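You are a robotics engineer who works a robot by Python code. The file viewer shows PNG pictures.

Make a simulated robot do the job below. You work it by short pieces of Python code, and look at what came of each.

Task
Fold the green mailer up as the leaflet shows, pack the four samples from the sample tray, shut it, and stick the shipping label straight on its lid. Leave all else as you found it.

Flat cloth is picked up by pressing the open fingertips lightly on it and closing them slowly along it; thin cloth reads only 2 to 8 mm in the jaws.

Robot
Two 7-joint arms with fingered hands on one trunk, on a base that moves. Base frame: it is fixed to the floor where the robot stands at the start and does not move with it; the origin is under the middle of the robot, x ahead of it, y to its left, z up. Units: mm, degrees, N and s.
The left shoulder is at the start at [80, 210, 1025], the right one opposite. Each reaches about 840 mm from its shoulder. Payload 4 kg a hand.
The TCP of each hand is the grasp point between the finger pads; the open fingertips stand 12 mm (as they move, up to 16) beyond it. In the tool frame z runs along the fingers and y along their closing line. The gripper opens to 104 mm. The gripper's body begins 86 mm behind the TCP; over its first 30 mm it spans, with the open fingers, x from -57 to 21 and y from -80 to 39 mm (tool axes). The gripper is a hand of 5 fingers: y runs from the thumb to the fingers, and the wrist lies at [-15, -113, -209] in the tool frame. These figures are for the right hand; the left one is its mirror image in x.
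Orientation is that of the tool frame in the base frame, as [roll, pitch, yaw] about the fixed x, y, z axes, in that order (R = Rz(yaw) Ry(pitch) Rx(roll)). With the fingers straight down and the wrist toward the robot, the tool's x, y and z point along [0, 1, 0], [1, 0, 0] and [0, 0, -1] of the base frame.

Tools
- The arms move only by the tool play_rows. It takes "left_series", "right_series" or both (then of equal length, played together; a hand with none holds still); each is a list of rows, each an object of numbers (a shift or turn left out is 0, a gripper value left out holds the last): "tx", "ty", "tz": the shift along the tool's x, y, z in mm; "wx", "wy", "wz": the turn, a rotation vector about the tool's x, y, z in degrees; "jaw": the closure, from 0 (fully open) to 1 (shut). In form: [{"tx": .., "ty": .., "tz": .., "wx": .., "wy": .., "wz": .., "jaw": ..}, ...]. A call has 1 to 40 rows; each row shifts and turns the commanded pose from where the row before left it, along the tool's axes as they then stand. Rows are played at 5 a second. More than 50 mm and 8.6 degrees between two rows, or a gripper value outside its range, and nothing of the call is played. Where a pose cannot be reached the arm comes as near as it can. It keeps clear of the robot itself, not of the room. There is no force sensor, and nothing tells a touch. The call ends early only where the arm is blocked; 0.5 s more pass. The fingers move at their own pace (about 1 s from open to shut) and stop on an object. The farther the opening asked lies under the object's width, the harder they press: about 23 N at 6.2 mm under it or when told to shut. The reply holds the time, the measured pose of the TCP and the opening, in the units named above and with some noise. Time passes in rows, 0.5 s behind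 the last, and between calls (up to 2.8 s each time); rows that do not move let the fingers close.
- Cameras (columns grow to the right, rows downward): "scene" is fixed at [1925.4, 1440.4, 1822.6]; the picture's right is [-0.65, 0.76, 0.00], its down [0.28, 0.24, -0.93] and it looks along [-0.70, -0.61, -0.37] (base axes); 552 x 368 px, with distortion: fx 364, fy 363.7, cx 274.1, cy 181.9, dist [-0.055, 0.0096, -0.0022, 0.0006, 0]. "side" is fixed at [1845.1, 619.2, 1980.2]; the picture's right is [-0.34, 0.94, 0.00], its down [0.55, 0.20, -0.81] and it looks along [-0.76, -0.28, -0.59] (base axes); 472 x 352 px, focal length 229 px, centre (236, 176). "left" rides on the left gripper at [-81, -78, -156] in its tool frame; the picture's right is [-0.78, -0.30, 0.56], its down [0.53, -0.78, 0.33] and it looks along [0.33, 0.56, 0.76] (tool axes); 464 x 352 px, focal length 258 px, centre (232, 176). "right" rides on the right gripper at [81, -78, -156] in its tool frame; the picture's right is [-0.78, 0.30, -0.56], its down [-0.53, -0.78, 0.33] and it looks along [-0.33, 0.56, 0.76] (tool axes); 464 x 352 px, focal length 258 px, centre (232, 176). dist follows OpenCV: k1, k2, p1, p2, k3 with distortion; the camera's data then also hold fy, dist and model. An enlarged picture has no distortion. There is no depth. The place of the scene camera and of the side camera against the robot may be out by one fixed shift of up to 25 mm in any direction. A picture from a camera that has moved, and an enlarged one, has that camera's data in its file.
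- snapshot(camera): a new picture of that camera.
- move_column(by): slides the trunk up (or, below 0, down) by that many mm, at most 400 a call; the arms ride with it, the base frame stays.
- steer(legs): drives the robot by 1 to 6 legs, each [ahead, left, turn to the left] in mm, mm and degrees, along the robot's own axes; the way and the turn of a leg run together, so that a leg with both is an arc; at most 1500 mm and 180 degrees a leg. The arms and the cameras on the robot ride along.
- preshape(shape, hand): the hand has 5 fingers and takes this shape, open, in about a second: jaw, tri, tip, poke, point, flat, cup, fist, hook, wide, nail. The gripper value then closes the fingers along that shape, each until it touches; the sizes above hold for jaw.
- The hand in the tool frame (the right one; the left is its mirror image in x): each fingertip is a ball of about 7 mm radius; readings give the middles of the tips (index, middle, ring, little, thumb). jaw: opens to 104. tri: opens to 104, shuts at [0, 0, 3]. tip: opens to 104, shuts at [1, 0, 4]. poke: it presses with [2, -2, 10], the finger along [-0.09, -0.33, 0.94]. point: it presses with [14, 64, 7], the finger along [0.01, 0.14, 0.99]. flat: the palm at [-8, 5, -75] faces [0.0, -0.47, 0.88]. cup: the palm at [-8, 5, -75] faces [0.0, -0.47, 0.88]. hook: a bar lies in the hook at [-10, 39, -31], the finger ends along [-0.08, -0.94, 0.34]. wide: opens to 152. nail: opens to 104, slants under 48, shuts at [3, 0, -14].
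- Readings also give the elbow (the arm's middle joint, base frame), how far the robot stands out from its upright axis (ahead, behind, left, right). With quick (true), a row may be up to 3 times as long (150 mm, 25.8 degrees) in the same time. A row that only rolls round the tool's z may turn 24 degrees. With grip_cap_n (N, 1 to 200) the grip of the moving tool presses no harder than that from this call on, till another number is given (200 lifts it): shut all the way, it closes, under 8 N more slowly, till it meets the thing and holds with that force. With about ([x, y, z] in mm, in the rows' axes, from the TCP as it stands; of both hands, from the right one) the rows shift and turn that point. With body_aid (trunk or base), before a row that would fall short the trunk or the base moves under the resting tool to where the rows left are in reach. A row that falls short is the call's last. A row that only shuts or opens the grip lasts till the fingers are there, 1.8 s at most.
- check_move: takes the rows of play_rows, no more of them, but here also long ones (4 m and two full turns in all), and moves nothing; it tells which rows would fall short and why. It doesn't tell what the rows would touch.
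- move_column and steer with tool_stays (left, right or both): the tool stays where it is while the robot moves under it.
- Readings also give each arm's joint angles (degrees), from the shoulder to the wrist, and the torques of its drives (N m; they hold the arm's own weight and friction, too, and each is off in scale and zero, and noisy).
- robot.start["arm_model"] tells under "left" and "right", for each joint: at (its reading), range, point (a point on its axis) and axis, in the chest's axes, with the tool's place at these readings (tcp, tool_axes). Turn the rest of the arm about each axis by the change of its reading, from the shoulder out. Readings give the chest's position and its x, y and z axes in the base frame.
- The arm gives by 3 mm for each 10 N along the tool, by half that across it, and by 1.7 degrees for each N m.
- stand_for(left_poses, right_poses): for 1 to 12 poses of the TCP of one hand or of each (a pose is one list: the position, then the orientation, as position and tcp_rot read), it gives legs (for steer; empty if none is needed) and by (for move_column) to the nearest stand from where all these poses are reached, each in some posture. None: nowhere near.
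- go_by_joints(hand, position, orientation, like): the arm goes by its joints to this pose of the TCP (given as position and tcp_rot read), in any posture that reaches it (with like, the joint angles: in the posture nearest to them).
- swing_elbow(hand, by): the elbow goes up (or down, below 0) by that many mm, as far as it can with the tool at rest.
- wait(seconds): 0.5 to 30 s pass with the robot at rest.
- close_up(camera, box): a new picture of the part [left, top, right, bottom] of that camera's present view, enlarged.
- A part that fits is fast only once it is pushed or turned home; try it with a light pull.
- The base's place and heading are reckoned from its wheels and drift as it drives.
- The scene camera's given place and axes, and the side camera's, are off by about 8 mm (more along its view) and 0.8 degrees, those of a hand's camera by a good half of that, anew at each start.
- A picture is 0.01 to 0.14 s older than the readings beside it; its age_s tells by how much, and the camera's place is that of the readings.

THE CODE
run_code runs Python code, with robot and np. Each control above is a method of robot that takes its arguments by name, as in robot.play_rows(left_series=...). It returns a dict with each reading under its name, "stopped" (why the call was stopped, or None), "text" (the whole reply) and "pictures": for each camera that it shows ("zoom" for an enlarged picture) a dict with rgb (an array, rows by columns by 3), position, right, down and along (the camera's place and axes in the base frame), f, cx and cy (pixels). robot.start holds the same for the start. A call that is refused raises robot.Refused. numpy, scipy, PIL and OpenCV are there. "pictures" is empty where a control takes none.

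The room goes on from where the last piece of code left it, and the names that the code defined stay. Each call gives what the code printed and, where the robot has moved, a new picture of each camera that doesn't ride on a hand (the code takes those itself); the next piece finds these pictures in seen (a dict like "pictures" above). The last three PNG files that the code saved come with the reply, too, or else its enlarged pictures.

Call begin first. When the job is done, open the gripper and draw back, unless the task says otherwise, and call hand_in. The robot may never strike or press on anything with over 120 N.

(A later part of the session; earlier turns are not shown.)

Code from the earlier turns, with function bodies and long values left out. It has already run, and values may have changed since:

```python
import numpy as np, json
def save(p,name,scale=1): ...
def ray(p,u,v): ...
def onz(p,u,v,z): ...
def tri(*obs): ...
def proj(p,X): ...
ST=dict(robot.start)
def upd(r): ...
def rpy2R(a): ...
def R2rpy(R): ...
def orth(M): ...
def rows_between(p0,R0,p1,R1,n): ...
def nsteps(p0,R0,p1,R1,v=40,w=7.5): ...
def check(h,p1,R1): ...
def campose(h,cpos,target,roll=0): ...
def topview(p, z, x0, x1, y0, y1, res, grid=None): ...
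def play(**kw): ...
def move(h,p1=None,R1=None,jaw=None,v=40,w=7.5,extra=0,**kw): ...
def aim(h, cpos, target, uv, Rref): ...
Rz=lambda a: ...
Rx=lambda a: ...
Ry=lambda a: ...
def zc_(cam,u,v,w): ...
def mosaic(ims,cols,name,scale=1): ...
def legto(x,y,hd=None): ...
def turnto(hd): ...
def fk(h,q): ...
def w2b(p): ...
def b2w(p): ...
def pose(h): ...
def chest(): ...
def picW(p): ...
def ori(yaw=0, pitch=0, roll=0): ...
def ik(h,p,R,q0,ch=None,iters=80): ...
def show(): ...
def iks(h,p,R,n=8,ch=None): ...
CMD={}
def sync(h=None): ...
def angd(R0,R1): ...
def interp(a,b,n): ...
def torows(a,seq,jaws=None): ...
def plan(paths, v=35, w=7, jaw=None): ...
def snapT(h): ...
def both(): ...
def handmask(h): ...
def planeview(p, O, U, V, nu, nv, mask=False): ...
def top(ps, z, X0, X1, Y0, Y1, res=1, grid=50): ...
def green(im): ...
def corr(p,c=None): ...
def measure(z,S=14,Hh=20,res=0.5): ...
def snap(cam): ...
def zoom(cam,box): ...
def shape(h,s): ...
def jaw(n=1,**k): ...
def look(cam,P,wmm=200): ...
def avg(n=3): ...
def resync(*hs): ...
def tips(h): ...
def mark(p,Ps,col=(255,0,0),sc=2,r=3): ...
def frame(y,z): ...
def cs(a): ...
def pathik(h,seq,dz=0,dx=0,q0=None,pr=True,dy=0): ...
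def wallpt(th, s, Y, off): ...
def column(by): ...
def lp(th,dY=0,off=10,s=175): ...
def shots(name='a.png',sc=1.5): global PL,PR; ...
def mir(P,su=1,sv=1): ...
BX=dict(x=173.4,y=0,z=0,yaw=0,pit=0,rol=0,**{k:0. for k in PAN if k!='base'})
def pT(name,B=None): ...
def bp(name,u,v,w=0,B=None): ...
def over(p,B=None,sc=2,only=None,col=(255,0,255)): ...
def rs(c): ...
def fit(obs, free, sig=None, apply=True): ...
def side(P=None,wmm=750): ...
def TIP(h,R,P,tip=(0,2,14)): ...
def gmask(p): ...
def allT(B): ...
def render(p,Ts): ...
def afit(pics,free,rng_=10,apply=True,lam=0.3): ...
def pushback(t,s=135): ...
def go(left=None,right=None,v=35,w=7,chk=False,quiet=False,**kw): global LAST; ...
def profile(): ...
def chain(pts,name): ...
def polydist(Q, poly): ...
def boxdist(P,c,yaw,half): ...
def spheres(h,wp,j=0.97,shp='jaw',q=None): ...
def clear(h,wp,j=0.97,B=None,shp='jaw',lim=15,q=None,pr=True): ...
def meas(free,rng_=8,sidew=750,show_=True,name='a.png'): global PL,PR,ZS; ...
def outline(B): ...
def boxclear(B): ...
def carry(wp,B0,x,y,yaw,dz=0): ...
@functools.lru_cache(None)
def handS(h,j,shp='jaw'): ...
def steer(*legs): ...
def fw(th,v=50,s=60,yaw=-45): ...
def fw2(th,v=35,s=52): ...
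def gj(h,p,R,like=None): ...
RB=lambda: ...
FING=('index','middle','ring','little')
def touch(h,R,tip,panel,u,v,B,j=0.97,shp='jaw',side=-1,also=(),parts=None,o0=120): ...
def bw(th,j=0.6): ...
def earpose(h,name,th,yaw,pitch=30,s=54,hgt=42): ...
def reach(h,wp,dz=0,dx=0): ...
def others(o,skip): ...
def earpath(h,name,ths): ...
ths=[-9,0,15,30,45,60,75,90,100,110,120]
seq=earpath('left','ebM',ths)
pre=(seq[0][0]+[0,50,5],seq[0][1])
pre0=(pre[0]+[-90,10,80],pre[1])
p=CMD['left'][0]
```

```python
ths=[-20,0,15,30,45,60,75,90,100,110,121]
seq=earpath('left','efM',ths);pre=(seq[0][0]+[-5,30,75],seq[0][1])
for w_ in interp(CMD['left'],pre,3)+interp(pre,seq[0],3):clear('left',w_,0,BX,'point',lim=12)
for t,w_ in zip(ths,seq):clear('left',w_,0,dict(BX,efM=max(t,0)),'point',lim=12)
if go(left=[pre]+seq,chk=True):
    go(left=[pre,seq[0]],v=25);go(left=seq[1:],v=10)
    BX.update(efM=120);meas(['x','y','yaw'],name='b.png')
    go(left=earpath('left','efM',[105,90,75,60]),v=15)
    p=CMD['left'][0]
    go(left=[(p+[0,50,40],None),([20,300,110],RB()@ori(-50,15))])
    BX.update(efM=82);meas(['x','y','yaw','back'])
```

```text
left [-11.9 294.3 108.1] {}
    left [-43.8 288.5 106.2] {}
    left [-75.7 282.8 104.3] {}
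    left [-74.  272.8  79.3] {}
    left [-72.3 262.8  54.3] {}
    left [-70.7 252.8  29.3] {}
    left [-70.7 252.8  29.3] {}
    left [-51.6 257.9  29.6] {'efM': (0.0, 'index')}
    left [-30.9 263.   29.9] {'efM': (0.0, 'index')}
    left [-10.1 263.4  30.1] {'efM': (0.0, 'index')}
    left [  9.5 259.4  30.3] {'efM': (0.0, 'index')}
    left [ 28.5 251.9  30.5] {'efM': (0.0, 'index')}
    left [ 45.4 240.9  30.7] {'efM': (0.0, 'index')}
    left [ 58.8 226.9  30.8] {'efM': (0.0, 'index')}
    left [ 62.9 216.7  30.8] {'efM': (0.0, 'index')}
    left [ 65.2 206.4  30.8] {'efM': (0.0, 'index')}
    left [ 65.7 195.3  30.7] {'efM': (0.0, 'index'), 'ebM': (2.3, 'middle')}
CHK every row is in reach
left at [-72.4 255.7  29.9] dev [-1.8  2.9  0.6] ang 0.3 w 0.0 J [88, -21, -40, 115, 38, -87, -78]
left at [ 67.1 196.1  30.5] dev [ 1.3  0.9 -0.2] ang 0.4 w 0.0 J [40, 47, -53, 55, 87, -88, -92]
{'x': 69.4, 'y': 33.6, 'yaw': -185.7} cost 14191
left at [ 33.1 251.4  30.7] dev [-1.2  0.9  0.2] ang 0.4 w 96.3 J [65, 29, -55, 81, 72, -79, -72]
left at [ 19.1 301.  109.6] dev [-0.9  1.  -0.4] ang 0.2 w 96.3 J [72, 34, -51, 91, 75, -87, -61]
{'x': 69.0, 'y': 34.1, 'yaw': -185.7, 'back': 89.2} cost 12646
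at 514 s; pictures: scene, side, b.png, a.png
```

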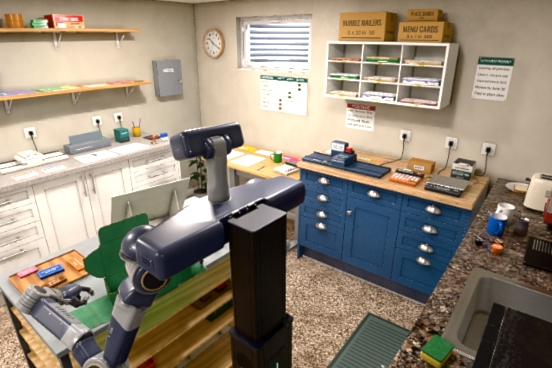

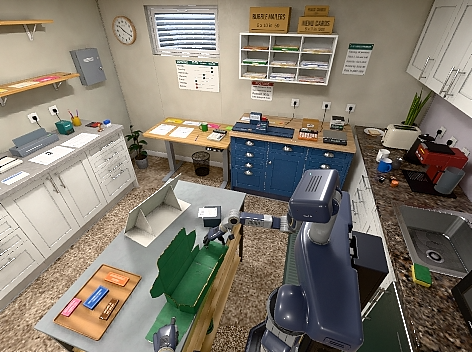

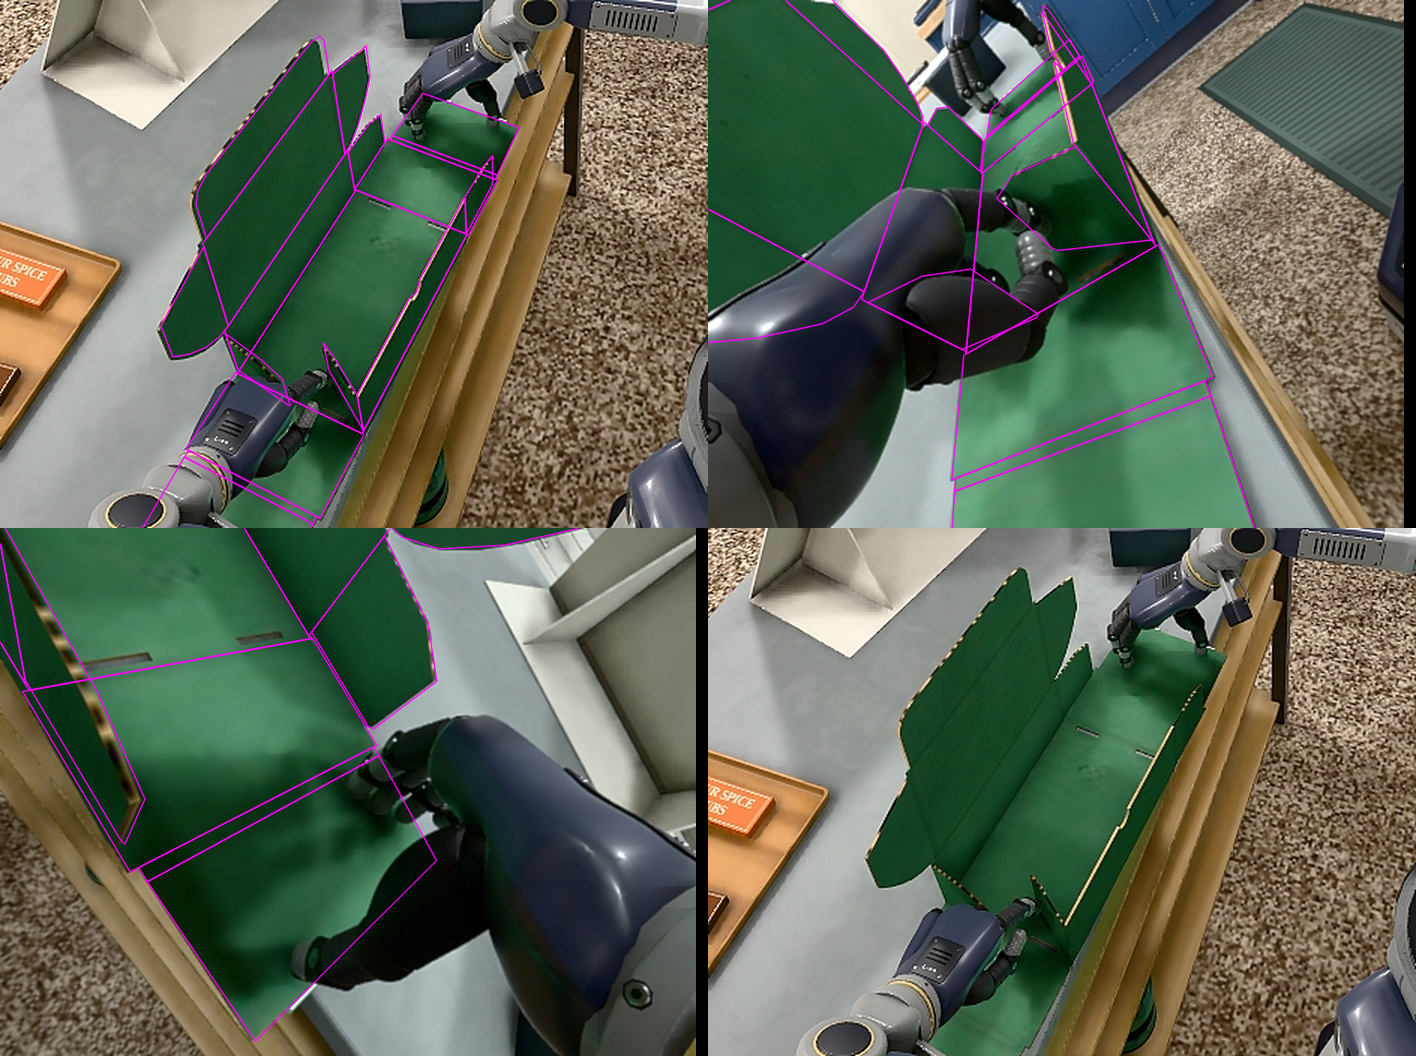

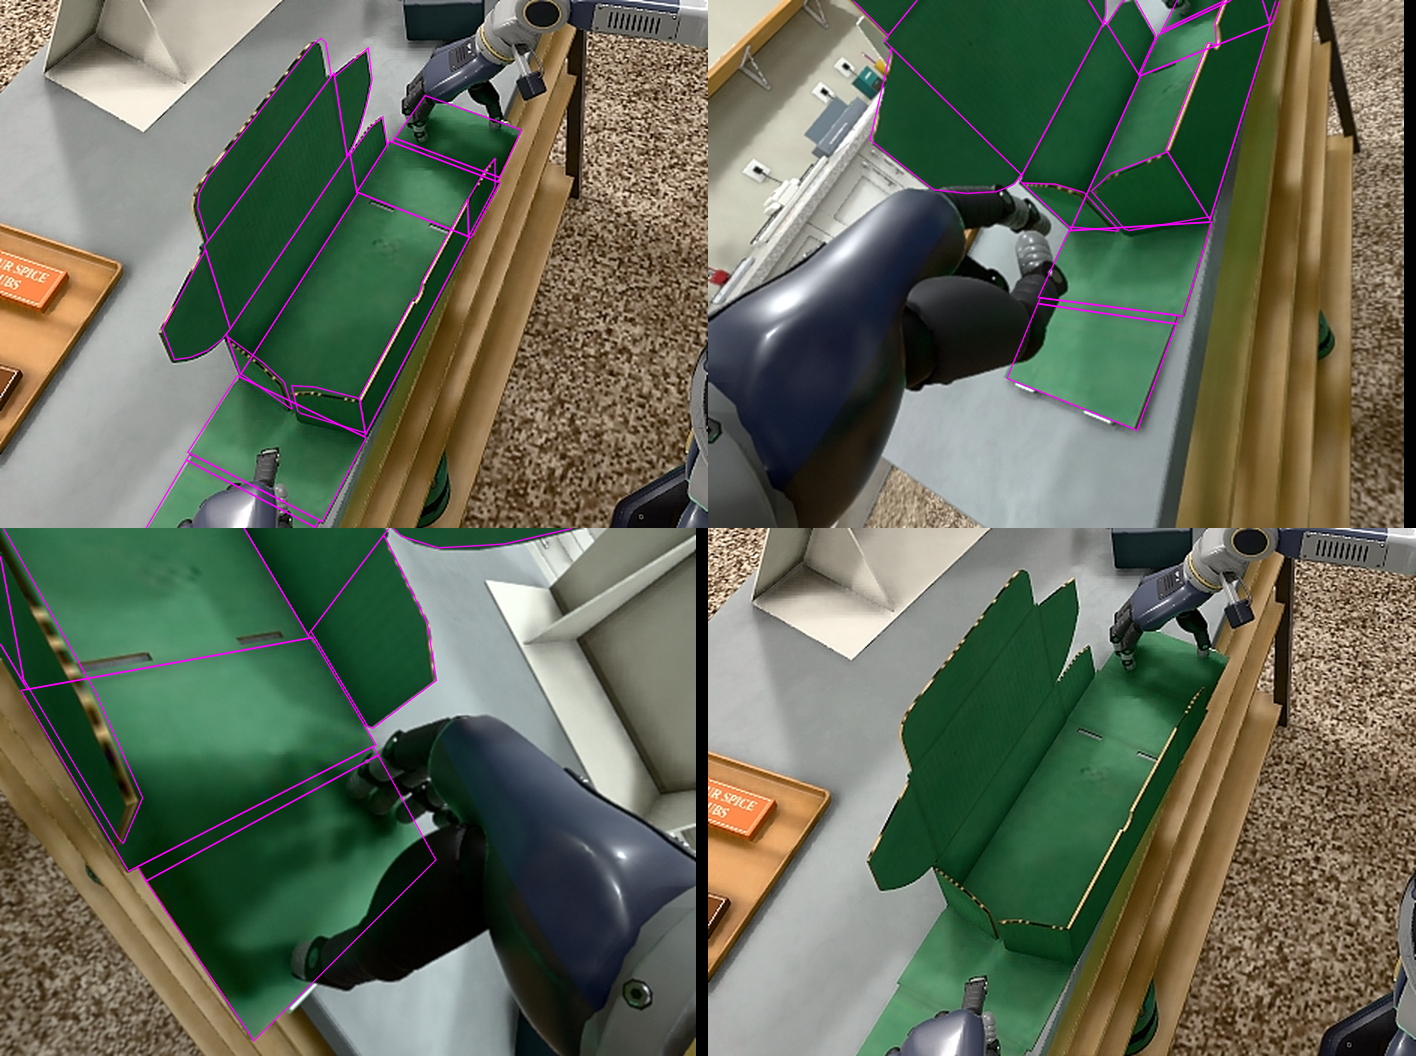

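```python
BX.update(efM=77)
shape('left','jaw');jaw(left=0.25)
H=bp('base',-5,-235,14);RH=ori(-30)
clear('left',(H,RH),0.25,lim=25)
go(left=[([H[0],H[1],45],RH)]);go(left=[([H[0],H[1],24],None),([H[0],H[1],9],None)],v=10)
p=CMD['right'][0]
go(right=[([p[0],p[1],50],None),([20,-230,130],RB()@ori(50,15))])
shape('right','point');jaw(right=0)
meas(['x','y','yaw','back'],show_=False)
ths=[-9,0,15,30,45,60,75,90,100,110,120]
seq=earpath('right','ebP',ths);pre=(seq[0][0]+[0,-45,5],seq[0][1]);pre0=(pre[0]+[-80,0,90],pre[1])
for w_ in[pre0]+interp(pre0,pre,2)+interp(pre,seq[0],3):clear('right',w_,0,BX,'point',lim=25)
for t,w_ in zip(ths,seq):clear('right',w_,0,dict(BX,ebP=max(t,0)),'point',lim=12)
ok=go(right=[pre0,pre]+seq,chk=True)
```

```text
left w 78.2 tips [[-6.2, 46.0, 3.7], [10.9, 45.9, 2.5], [26.2, 47.5, 0.0], [42.6, 48.8, -14.1], [-0.5, -47.5, 2.7]]
    left [ 97.4 267.4  17. ] {'sM': (4.3, 'index'), 'rM': (0.3, 'index'), 'iM': (-0.5, 'index'), 'table': (2.5, 'index')}
left at [ 97.9 265.2  45. ] dev [ 0.5 -2.2  0. ] ang 0.2 w 78.7 J [53, 36, -57, 84, 45, -69, -24]
left at [ 98.3 268.1  17.9] dev [0.8 0.7 8.9] ang 0.5 w 78.0 J [54, 34, -57, 81, 44, -65, -27]
right at [  21.5 -231.7  129.3] dev [ 1.5 -1.7 -0.7] ang 0.4 w 80.1 J [78, 42, -71, 98, 77, -68, -44]
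right w 96.0 tips [[14.2, 62.3, -0.1], [-10.0, -7.5, -57.6], [-25.0, -9.2, -61.9], [-37.2, -10.1, -66.9], [18.3, 31.3, -27.3]]
{'x': 68.6, 'y': 34.6, 'yaw': -186.0, 'back': 88.9} cost 15055
    right [  50.7 -248.3  124.3] {}
    right [  90.7 -248.3   79.3] {}
    right [ 130.7 -248.3   34.3] {}
    right [ 130.7 -233.3   32.6] {'ebP': (20.2, 'index')}
    right [ 130.7 -218.3   30.9] {'ebP': (13.0, 'index')}
    right [ 130.7 -203.3   29.3] {'ebP': (0.8, 'thumb')}
    right [ 130.7 -203.3   29.3] {'ebP': (0.8, 'thumb')}
    right [ 119.8 -205.7   29.5] {'ebP': (0.1, 'index')}
    right [ 101.9 -205.5   29.8] {'ebP': (0.0, 'index')}
    right [  84.9 -199.8   30.1] {'ebP': (0.0, 'index')}
    right [  72.  -191.3   30.4] {'ebP': (0.0, 'index')}
    right [  60.4 -179.5   30.6] {'ebP': (0.0, 'index')}
    right [  51.2 -165.    30.8] {'ebP': (0.0, 'index')}
    right [  45.6 -149.1   30.8] {'ebP': (0.0, 'index')}
    right [  43.1 -137.6   30.9] {'ebP': (0.0, 'index')}
    right [  42.4 -126.2   30.8] {'ebP': (0.0, 'index')}
    right [  43.4 -115.1   30.8] {'ebP': (0.0, 'index')}
CHK every row is in reach
at 524 s; pictures: scene, side, 521_zoom.png
```

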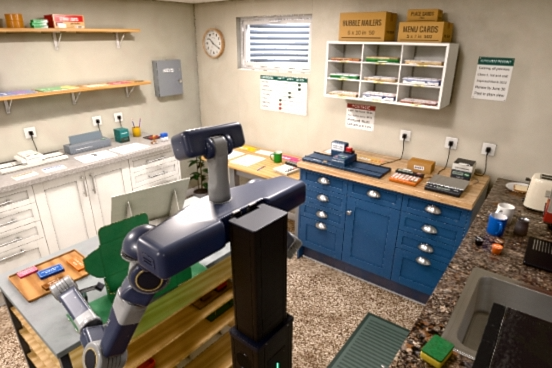

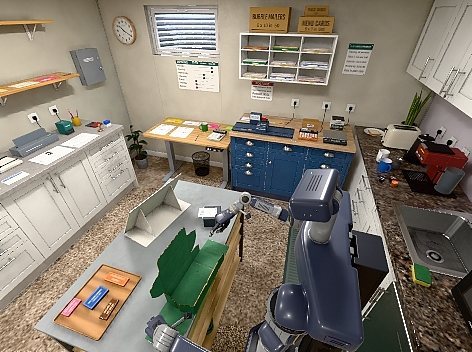

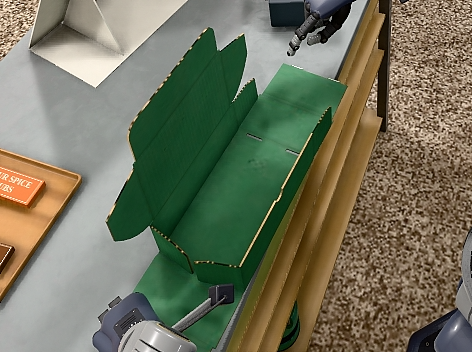

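```python
go(right=[pre0,pre],v=30);go(right=seq[0],v=15);go(right=seq[1:],v=10)
BX.update(ebP=120);meas(['x','y','yaw'],name='b.png')
go(right=earpath('right','ebP',[105,90,75,60]),v=15)
p=CMD['right'][0]
go(right=[(p+[-20,-50,40],None),([-10,-230,110],RB()@ori(50,15))])
BX.update(ebP=82);meas(['x','y','yaw','back'])
```

```text
right at [ 132.7 -249.5   34.9] dev [ 1.9 -1.2  0.6] ang 0.3 w 96.0 J [47, 52, -61, 50, 95, -65, -79]
right at [ 130.8 -202.7   30.7] dev [0.  0.5 1.4] ang 0.3 w 96.0 J [46, 49, -64, 55, 92, -60, -73]
right at [  45.7 -114.4   31.4] dev [2.3 0.7 0.6] ang 0.3 w 0.1 J [68, 26, -81, 93, 54, -50, -35]
{'x': 68.6, 'y': 35.2, 'yaw': -185.7} cost 17197
right at [  63.  -178.2   30.8] dev [1.2 0.7 0.2] ang 0.3 w 95.9 J [62, 40, -73, 77, 82, -59, -62]
right at [  -9.7 -229.9  113.7] dev [0.3 0.1 3.7] ang 0.2 w 95.9 J [87, 38, -78, 102, 76, -69, -46]
{'x': 68.3, 'y': 34.8, 'yaw': -185.7, 'back': 86.3} cost 14432
at 537 s; pictures: scene, side, b.png, a.png
```

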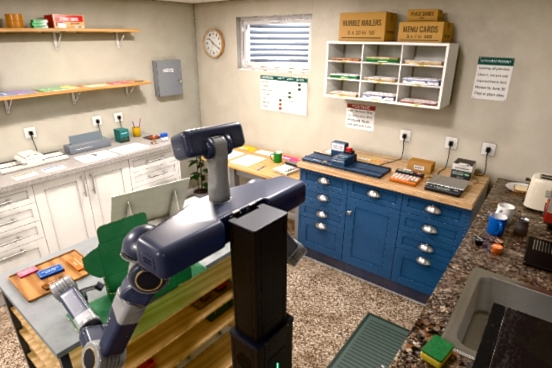

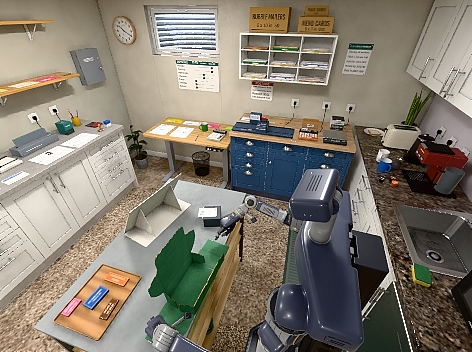

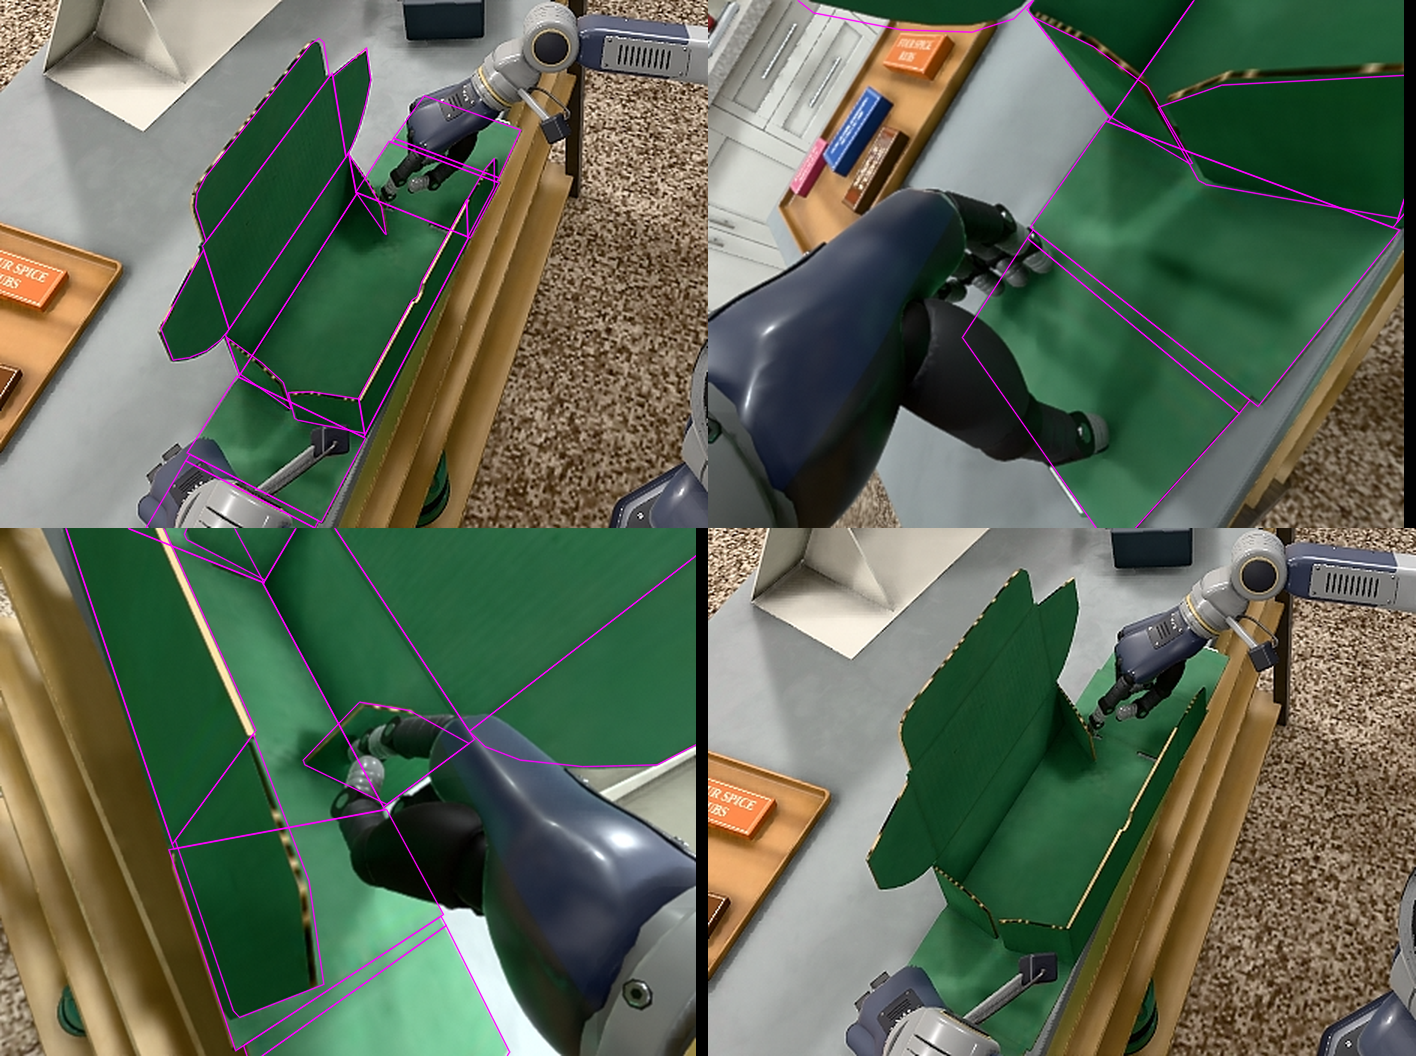

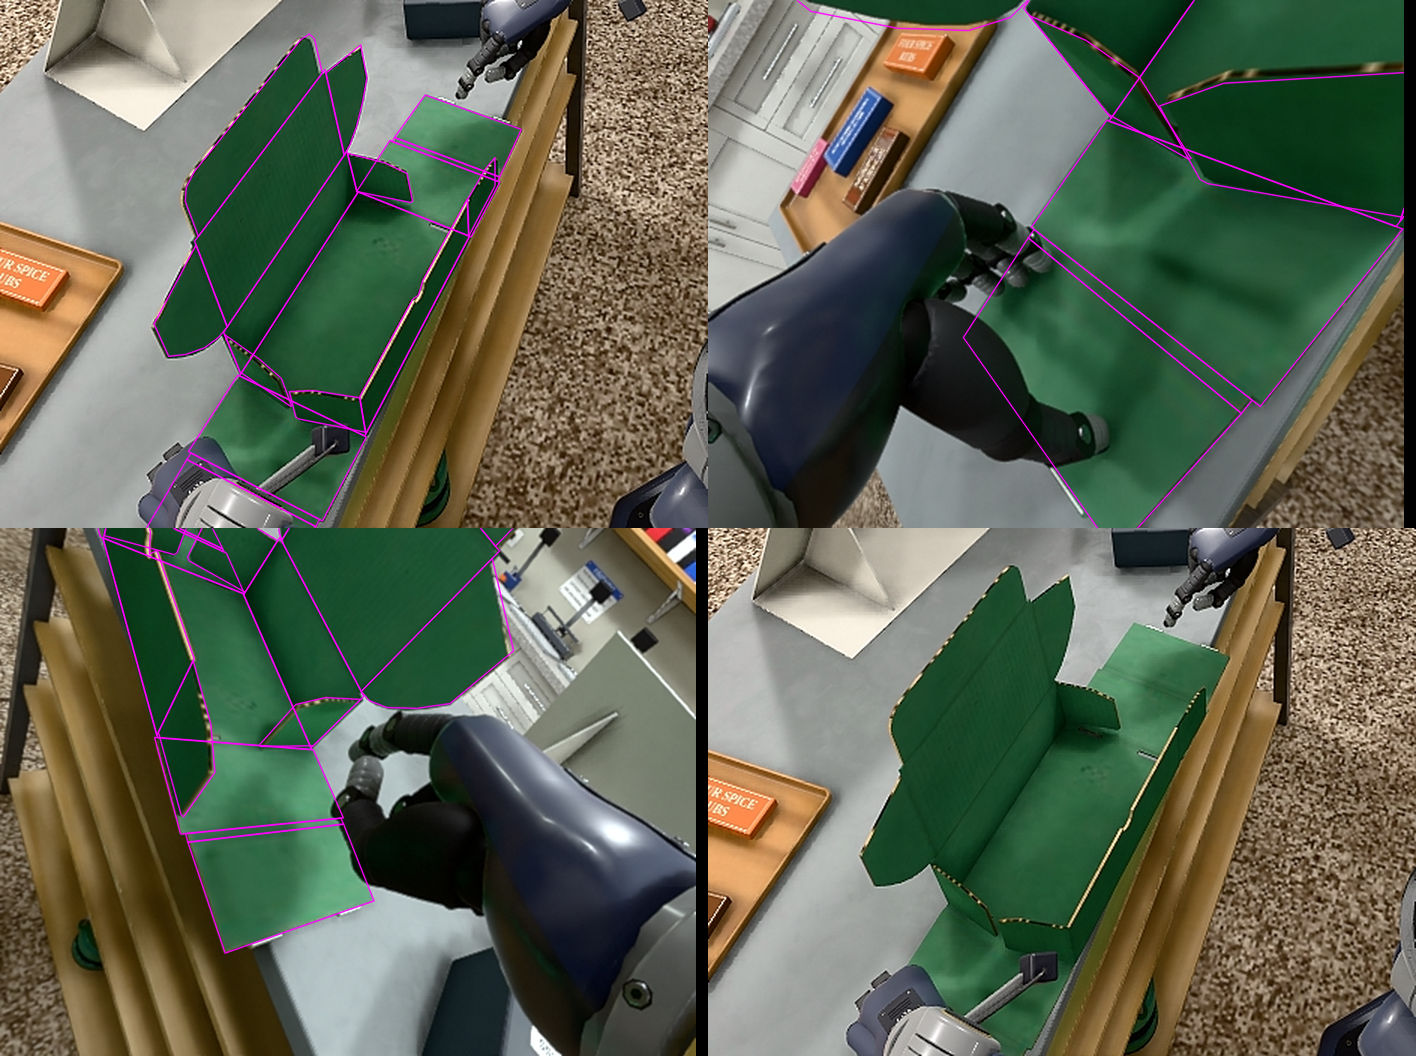

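```python
ths=[-20,0,15,30,45,60,75,90,100,110,118,124]
seq=earpath('right','efP',ths);pre=(seq[0][0]+[-5,-30,75],seq[0][1])
for w_ in interp(CMD['right'],pre,3)+interp(pre,seq[0],3):clear('right',w_,0,BX,'point',lim=12)
clear('right',seq[-1],0,dict(BX,efP=124),'point',lim=12)
if go(right=[pre]+seq,chk=True):
    go(right=[pre,seq[0]],v=25);go(right=seq[1:],v=10)
    upd(robot.wait(seconds=1.5))
    go(right=earpath('right','efP',[105,90,75,60]),v=15)
    p=CMD['right'][0]
    go(right=[(p+[0,-50,40],None),([-10,-230,110],RB()@ori(50,15))])
    BX.update(efP=80);meas(['x','y','yaw','back'])
```

```text
right [ -43.9 -214.4  108.1] {}
    right [ -77.7 -198.8  106.2] {}
    right [-111.6 -183.2  104.3] {}
    right [-109.9 -173.2   79.3] {}
    right [-108.2 -163.2   54.3] {}
    right [-106.6 -153.2   29.3] {}
    right [  38.5 -119.2   30.7] {'efP': (0.0, 'index'), 'ebP': (0.0, 'ring')}
CHK every row is in reach
right at [-106.  -151.8   29.6] dev [0.5 1.4 0.3] ang 0.3 w 95.9 J [106, 55, -143, 122, -6, -30, 45]
right at [  39.5 -118.3   30. ] dev [ 1.   0.9 -0.7] ang 0.4 w 95.9 J [40, 85, -132, 68, -3, 44, 67]
right at [  -7.5 -171.2   29.6] dev [ 1.5 -0.4 -0.9] ang 0.5 w 0.0 J [64, 83, -132, 96, 1, 10, 67]
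right at [ -10.3 -230.4  109.2] dev [-0.3 -0.4 -0.8] ang 0.1 w 0.0 J [72, 99, -129, 103, 6, 15, 73]
{'x': 67.7, 'y': 35.9, 'yaw': -186.0, 'back': 86.1} cost 11946
at 551 s; pictures: scene, side, a.png
```

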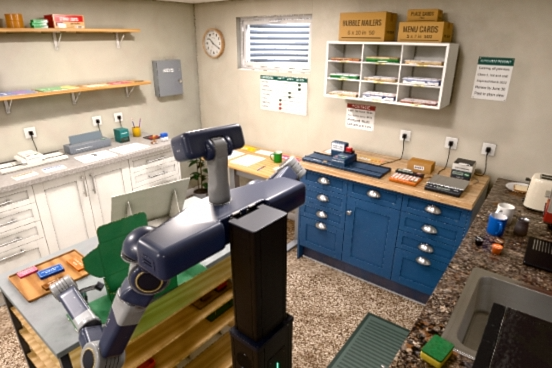

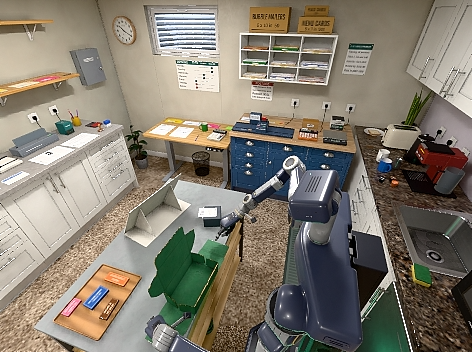

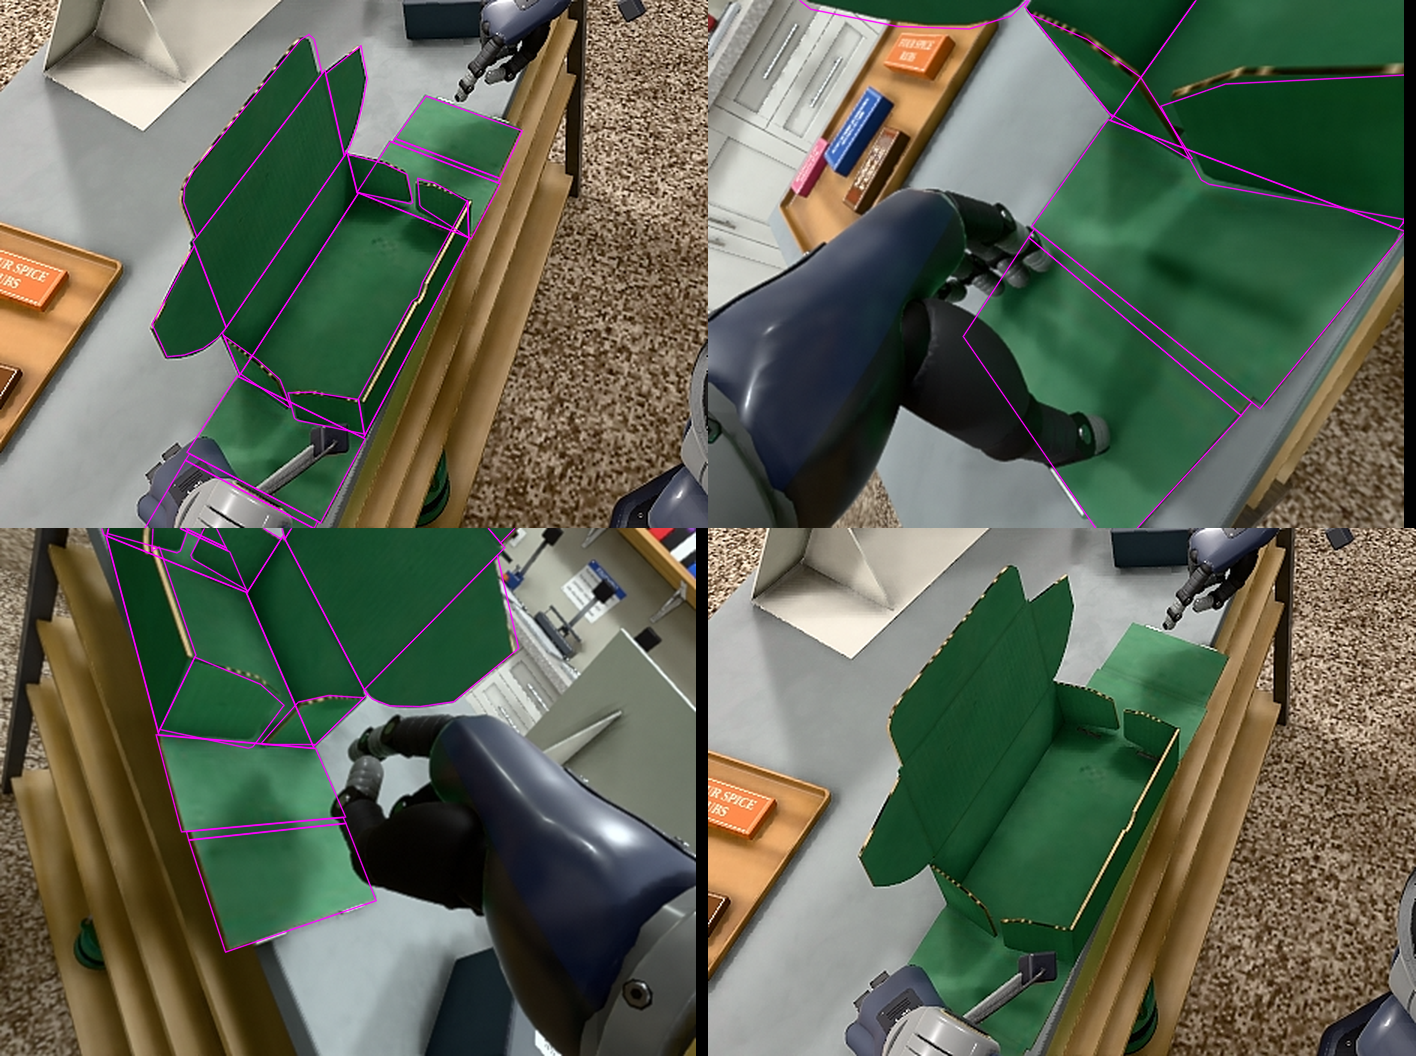

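```python
BX.update(efP=82,ebP=80,front=88)
HL=(bp('base',3,-10,14),RB()@ori(-40));clear('left',HL,0.5,dict(BX,sP=90),lim=25)
def sidelift(h,th,ins=22,s=58):
    n='P' if h=='right' else 'M';sg=1 if n=='P' else -1
    R=RB()@Rx(-sg*np.interp(th,[0,90],[0,40]))@ori(sg*20,np.interp(th,[0,90],[36,30]));B=dict(BX,**{'s'+n:th})
    return touch(h,R,(12*sg,99,-21),'s'+n,78.3-ins,sg*(119.7+s),B,0,'flat',also=('i'+n,'r'+n),parts=FING,o0=40)
ths=[0,8,16,25,35,45,55,65,75,85,90]
seq=[sidelift('right',t,np.interp(t,[0,16,35],[6,6,20])) for t in ths]
for t,w_ in zip(ths,seq):clear('right',w_,0,dict(BX,sP=t),'flat',lim=15);print('      ',w_[0]+w_[1]@[12,99,-21],w_[0]+w_[1]@[-11,108,-16])
pre=(seq[0][0]+[-45,-10,-10],seq[0][1]);pre0=(pre[0]+[0,-30,110],pre[1])
go(right=[pre0,pre,(seq[0][0]+[0,0,-10],None)]+seq,chk=True)
```

```text
left [65.8 46.1 17. ] {'base': (-0.5, 'index'), 'back': (17.9, 'little'), 'table': (2.5, 'index')}
    right [ -85.7 -161.2  -84.7] {'sP': (0.4, 'middle'), 'rP': (0.0, 'middle'), 'iP': (0.8, 'ring'), 'table': (-0.1, 'middle')}
       [ -22.9 -133.2   -9.6] [  -7.4 -153.1   -8.3]
    right [ -87.  -166.9  -71.8] {'sP': (0.3, 'middle'), 'rP': (0.0, 'middle'), 'iP': (0.8, 'middle'), 'table': (0.5, 'middle')}
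       [ -23.  -134.2    0.5] [  -7.5 -153.9    2.8]
    right [ -88.1 -171.   -59.8] {'sP': (0.0, 'index'), 'rP': (1.4, 'middle'), 'iP': (2.1, 'middle'), 'table': (7.0, 'middle')}
       [ -22.9 -133.8    9.2] [  -7.4 -153.4   12.5]
    right [ -82.5 -174.7  -46.7] {'sP': (0.0, 'index'), 'rP': (3.3, 'middle'), 'iP': (3.6, 'middle')}
       [ -16.2 -132.8   18.4] [  -0.6 -152.1   22.8]
    right [ -76.1 -176.7  -32.1] {'sP': (0.0, 'index'), 'rP': (5.5, 'middle'), 'iP': (5.8, 'middle')}
       [  -8.5 -130.    28.1] [   7.1 -149.    33.7]
    right [ -76.8 -176.   -18.1] {'sP': (0.0, 'index'), 'rP': (7.6, 'middle'), 'iP': (8.3, 'middle')}
       [  -7.9 -124.9   36.9] [   7.7 -143.4   43.8]
    right [ -77.3 -173.3   -4.7] {'sP': (0.0, 'index'), 'rP': (9.5, 'index'), 'iP': (10.8, 'middle')}
       [  -7.2 -118.3   44.8] [   8.5 -136.3   52.8]
    right [ -77.6 -168.8    7.7] {'sP': (0.0, 'index'), 'rP': (9.9, 'index'), 'iP': (13.2, 'middle')}
       [  -6.4 -110.5   51.3] [   9.4 -127.8   60.5]
    right [ -77.8 -162.8   18.9] {'efP': (13.9, 'index'), 'sP': (0.0, 'index'), 'rP': (10.3, 'index')}
       [  -5.5 -101.6   56.4] [  10.4 -118.3   66.7]
    right [ -77.8 -155.5   28.6] {'front': (12.1, 'index'), 'efP': (4.3, 'index'), 'sP': (0.0, 'index'), 'rP': (10.8, 'index')}
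       [ -4.4 -92.   59.9] [  11.5 -107.9   71.2]
    right [ -77.7 -151.5   32.9] {'front': (6.8, 'index'), 'efP': (-0.7, 'index'), 'sP': (0.0, 'index'), 'rP': (11.0, 'index')}
       [ -3.9 -87.   61. ] [  12.1 -102.5   72.8]
CHK right hand would fall short: row 5, 6, 7, 8, 9, 10 (row 5: joint 1, 3 at its end (1 is at the shoulder); short by 16.0 mm and 4.0 degrees; another posture of the arm reaches the last pose; with body_aid the robot looks for a place from which the rows are in reach)
at 551 s; pictures: scene, side
```

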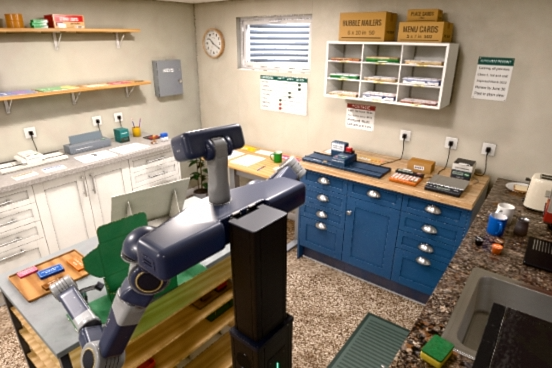

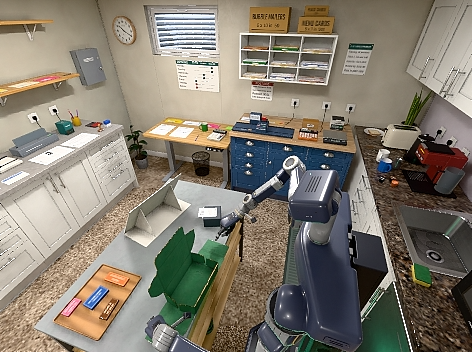

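```python
p=CMD['left'][0]
go(left=[([p[0],p[1],50],None),([50,230,135],RB()@ori(-40))]);jaw(left=0.5)
go(left=[(HL[0]+[-15,0,115],HL[1]),(HL[0]+[0,0,25],None)],v=30)
go(left=[(HL[0]+[0,0,7],None),(HL[0]+[0,0,-8],None)],v=10)
meas(['x','y','yaw','back'],show_=False)
def sidelift(h,th,ins=22,s=66,yaw=40):
    n='P' if h=='right' else 'M';sg=1 if n=='P' else -1
    R=RB()@Rx(-sg*np.interp(th,[0,90],[0,15]))@ori(sg*yaw,np.interp(th,[0,90],[36,28]));B=dict(BX,**{'s'+n:th})
    return touch(h,R,(-11*sg,108,-16),'s'+n,78.3-ins,sg*(119.7+s),B,0,'flat',also=('i'+n,'r'+n),parts=FING,o0=40)
ths=[0,8,16,25,35,45,55,65,75,83]
for yw in(40,55):
    seq=[sidelift('right',t,np.interp(t,[0,16,35],[15,15,32]),66,yw) for t in ths]
    for t,w_ in list(zip(ths,seq))[::2]:clear('right',w_,0,dict(BX,sP=t),'flat',lim=10)
    pre=(seq[0][0]+[-35,-10,-10],seq[0][1]);pre0=(pre[0]+[0,-30,110],pre[1])
    go(right=[pre0,pre,(seq[0][0]+[0,0,-10],None)]+seq,chk=True)
    for o in iks('right',*pre,n=10):print('    ',np.round(o[0]).astype(int).tolist(),round(o[1]),o[2])
```

```text
left at [ 49.6 228.6 136.7] dev [-0.4 -1.4  1.7] ang 0.2 w 77.0 J [54, 43, -55, 98, 57, -86, -26]
left w 51.7 tips [[-5.8, 32.7, 3.5], [11.3, 33.1, 3.8], [26.7, 32.9, -0.1], [42.4, 35.4, -11.6], [-0.7, -33.5, 2.5]]
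left at [66.1 46.5 40.9] dev [ 0.3  0.4 -1.1] ang 0.1 w 51.8 J [28, 38, -63, 86, 37, -66, -7]
left at [66.4 45.9 20.2] dev [ 0.7 -0.3 11.2] ang 0.3 w 51.8 J [28, 36, -65, 83, 37, -62, -8]
{'x': 68.2, 'y': 36.1, 'yaw': -185.3, 'back': 86.4} cost 13472
    right [ -82.5 -178.2  -84.6] {'sP': (0.0, 'middle'), 'rP': (1.2, 'middle'), 'iP': (0.4, 'ring'), 'table': (-0.2, 'ring')}
    right [ -84.4 -182.9  -60.8] {'sP': (0.0, 'middle'), 'rP': (2.1, 'middle'), 'iP': (4.8, 'middle'), 'table': (6.7, 'ring')}
    right [ -69.2 -185.7  -38.5] {'sP': (0.0, 'index'), 'rP': (8.9, 'middle')}
    right [ -70.4 -180.1  -14.4] {'sP': (0.0, 'index')}
    right [ -70.9 -168.1    6.6] {'sP': (0.0, 'index')}
CHK every row is in reach
     [-40, -33, 38, 77, -51, 45, 54] 33 [-532.  -281.6  175.3]
     [-54, -40, 36, 77, -28, 38, 42] 26 [-518.7 -336.   197.3]
     [-58, 25, 145, 77, 44, -102, -129] 2 [-315.9  -59.5  150.1]
     [7, -19, 26, 77, 93, -68, -116] 47 [-498.4 -156.2  139.8]
    right [ -70.9 -195.2  -85.3] {'sP': (0.9, 'middle'), 'rP': (0.6, 'middle'), 'iP': (0.0, 'ring'), 'table': (-6.8, 'little')}
    right [ -72.5 -200.2  -60.1] {'sP': (0.0, 'middle'), 'rP': (1.9, 'middle'), 'iP': (3.0, 'middle'), 'table': (3.5, 'little')}
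    right [ -56.8 -201.7  -34.3] {'sP': (0.0, 'index'), 'rP': (6.4, 'middle'), 'iP': (8.8, 'middle')}
    right [ -57.4 -194.5   -9.1] {'sP': (0.0, 'index'), 'rP': (9.2, 'index')}
    right [ -57.4 -181.    11.7] {'sP': (0.0, 'index'), 'rP': (9.9, 'index')}
CHK every row is in reach
     [97, 48, -137, 67, -12, 49, 37] 10 [-434.2 -410.2  228.8]
     [-56, -26, 64, 67, -69, 67, 62] 40 [-479.8 -282.9  150.7]
     [26, -2, 22, 67, 72, -92, -117] 23 [-409.2 -161.1  117.7]
     [-52, 7, 113, 67, 58, -100, -121] 15 [-368.9 -135.   119.9]
     [-34, -10, 69, 67, -95, 83, 64] 32 [-444.8 -198.6  122.8]
     [-44, -15, 69, 67, 94, -78, -116] 37 [-461.6 -225.8  129.8]
     [39, -2, 10, 67, -109, 93, 62] 22 [-406.6 -159.   117.7]
at 558 s; pictures: scene, side, 558_zoom.png
```

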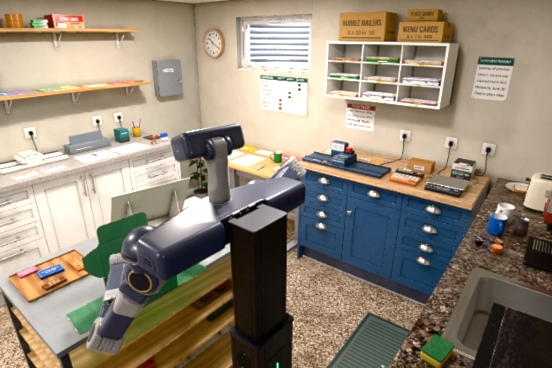

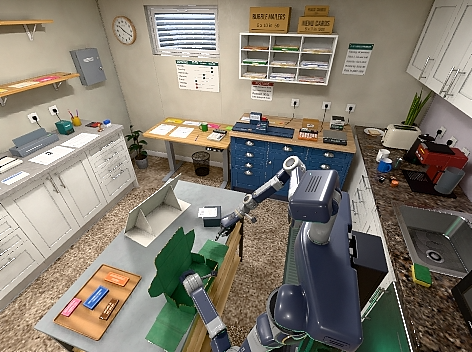

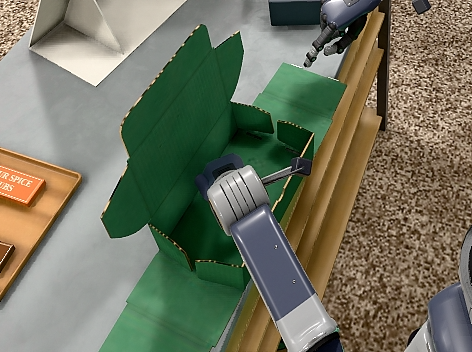

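```python
seq=[sidelift('right',t,np.interp(t,[0,16,35],[10,11,30]),66,38) for t in ths]
clear('right',seq[0],0,BX,'flat',lim=10)
pre=(seq[0][0]+[-35,-10,-10],seq[0][1]);pre0=(pre[0]+[0,-30,110],pre[1])
go(right=pre0);shape('right','flat');jaw(right=0)
go(right=[pre,(seq[0][0]+[0,0,-8],None)],v=20)
go(right=seq[:5],v=8)
BX.update(sP=35);meas(['x','y','yaw','sP'])
```

```text
right [ -88.6 -175.3  -84.1] {'sP': (0.0, 'middle'), 'rP': (1.5, 'ring'), 'iP': (0.3, 'ring'), 'table': (5.6, 'ring')}
MSG ['right hand out of reach, approached as far as the arm can: row 5 (row 5: joint 1, 3 at its end (1 is at the shoulder); short by 7.0 mm and 1.0 degrees)']
Traceback (most recent call last):
  File "code82", line 5, in <module>
    go(right=pre0);shape('right','flat');jaw(right=0)
    ~~^^^^^^^^^^^^
  File "code45", line 21, in go
    raise RuntimeError('move ended early: '+str(r.get('stopped')))
RuntimeError: move ended early: None
at 560 s; pictures: scene, side
```

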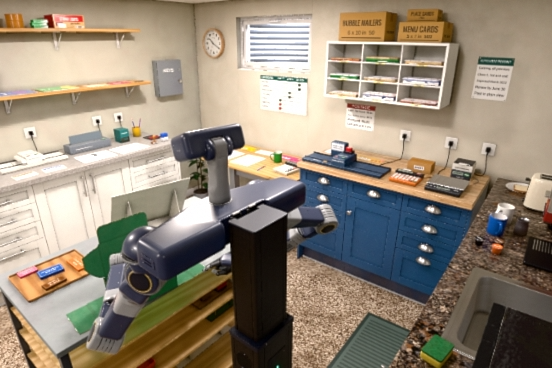

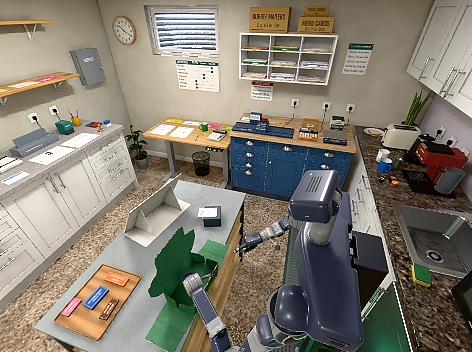

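```python
show()
go(right=[([-80,-240,120],None),([-60,-280,230],RB()@ori(45,15))])
gj('right',[-60,-280,230],RB()@ori(45,15),[70,30,-40,115,70,-100,-40])
go(right=[pre0,pre,(seq[0][0]+[0,0,-8],None)]+seq,chk=True)
```

```text
left [66.4 45.4 20.5] y [0.7, -0.72, 0.01] z [0.0, -0.0, -1.0] w 52.5 J [28.2, 36.4, -64.6, 82.9, 37.2, -61.8, -8.1] elb [-229.7  321.6  167.1]
right [-115.6 -215.2   20.7] y [0.68, 0.45, 0.58] z [0.48, 0.32, -0.82] w 0.0 J [107.7, 68.2, -147.0, 101.8, 23.3, 27.4, 15.7] elb [-495.7 -451.   318.7]
base [1285.2, 773.8, -87.2] chestW [-455.8   30.4  414.8] t 560.0
MSG ["right hand out of reach, approached as far as the arm can: row 6 (row 6: the arm would meet the robot's body; short by 10.0 mm and 2.0 degrees)"]
Traceback (most recent call last):
  File "code83", line 3, in <module>
    go(right=[([-80,-240,120],None),([-60,-280,230],RB()@ori(45,15))])
    ~~^^^^^^^^^^^^^^^^^^^^^^^^^^^^^^^^^^^^^^^^^^^^^^^^^^^^^^^^^^^^^^^^
  File "code45", line 21, in go
    raise RuntimeError('move ended early: '+str(r.get('stopped')))
RuntimeError: move ended early: None
at 562 s; pictures: scene, side
```

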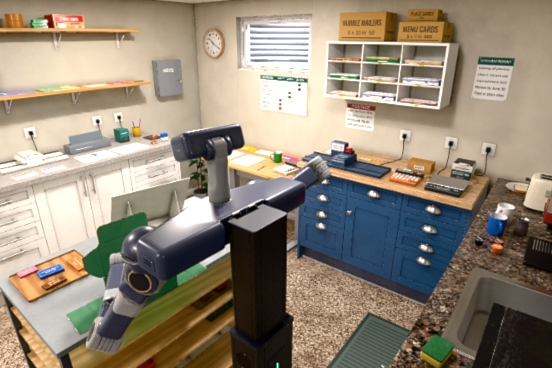

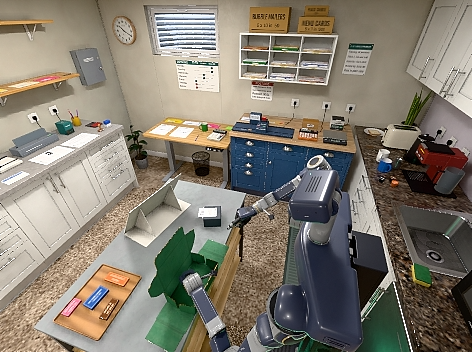

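```python
show()
r=upd(robot.swing_elbow(hand='right',by=-300));print([l for l in r['text'].split('\n') if l.split(':')[0] not in robot.start]);show();sync('right')
go(right=[pre0,pre,(seq[0][0]+[0,0,-8],None)]+seq,chk=True)
```

```text
left [66.7 45.4 20.7] y [0.7, -0.72, -0.0] z [0.0, 0.0, -1.0] w 53.5 J [27.9, 36.7, -64.6, 82.9, 37.1, -62.2, -7.7] elb [-231.2  323.7  169. ]
right [ -73.2 -259.1  165.8] y [0.72, 0.53, 0.45] z [0.37, 0.26, -0.89] w 0.0 J [95.4, 104.0, -130.1, 116.6, 33.8, 22.7, 39.8] elb [-442.8 -474.   500.1]
base [1285.2, 773.7, -87.2] chestW [-455.4   30.3  414.8] t 561.6
['right hand out of reach, approached as far as the arm can: row 1']
left [66.4 45.6 20.5] y [0.7, -0.72, 0.01] z [0.01, -0.0, -1.0] w 52.0 J [28.3, 36.6, -64.9, 83.1, 37.2, -61.7, -7.8] elb [-234.4  322.8  167. ]
right [ -73.5 -257.9  167. ] y [0.72, 0.52, 0.45] z [0.37, 0.26, -0.89] w 0.0 J [108.0, 83.7, -114.2, 116.7, -39.6, 23.9, 102.5] elb [-509.4 -465.2  389.7]
base [1285.2, 773.7, -87.1] chestW [-454.8   31.3  414.8] t 563.6
CHK right hand would fall short: row 5, 6, 7, 8, 9 (row 5: joint 1, 3 at its end (1 is at the shoulder); short by 15.0 mm and 1.0 degrees; another posture of the arm reaches the last pose; with body_aid the robot looks for a place from which the rows are in reach)
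at 564 s; pictures: scene, side
```

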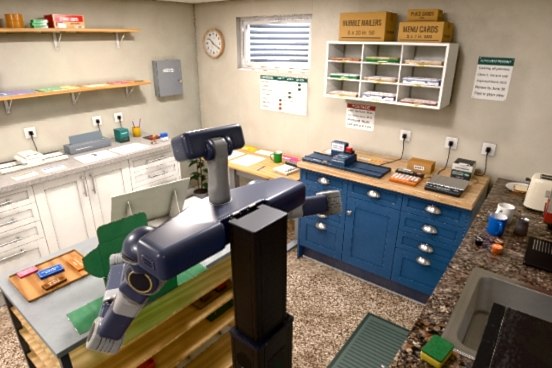

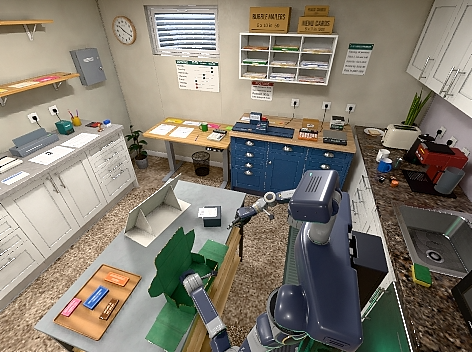

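```python
def simj(h,p,R,like,shp='jaw'):
    q1,e,m,_=ik(h,p,R,like,iters=15);q0=np.array(ST[h+'_joint angles']);c,C=chest();worst=(999,)
    for t in np.linspace(0,1,15):
        q=q0+(q1-q0)*t;P,Rr,_,_=fk(h,q);o=clear(h,(c+C@P,C@Rr),0,BX,shp,q=q,pr=False);k=min(o,key=lambda k:o[k][0])
        if o[k][0]<worst[0]:worst=(o[k][0],k,o[k][1],round(t,2),c+C@P)
    print('target',np.round(q1),round(e,1),'worst',worst);return q1,worst[0]
q1,wc=simj('right',[-60,-280,200],RB()@ori(45,15),[75,30,-50,115,70,-95,-40],'point')
if wc>50:
    gj('right',[-60,-280,200],RB()@ori(45,15),q1)
    go(right=[pre0,pre,(seq[0][0]+[0,0,-8],None)]+seq,chk=True)
```

```text
target [ 80.  33. -44. 112.  75. -97. -40.] 0.0 worst (144.1, 'dP', 'index', np.float64(0.07), array([ -23. , -269.2,  213.2]))
right gj dev [ 0.3 -0.4  0.8] 0.2 [94, 46, -66, 112, 86, -81, -37]
CHK every row is in reach
at 567 s; pictures: scene, side
```

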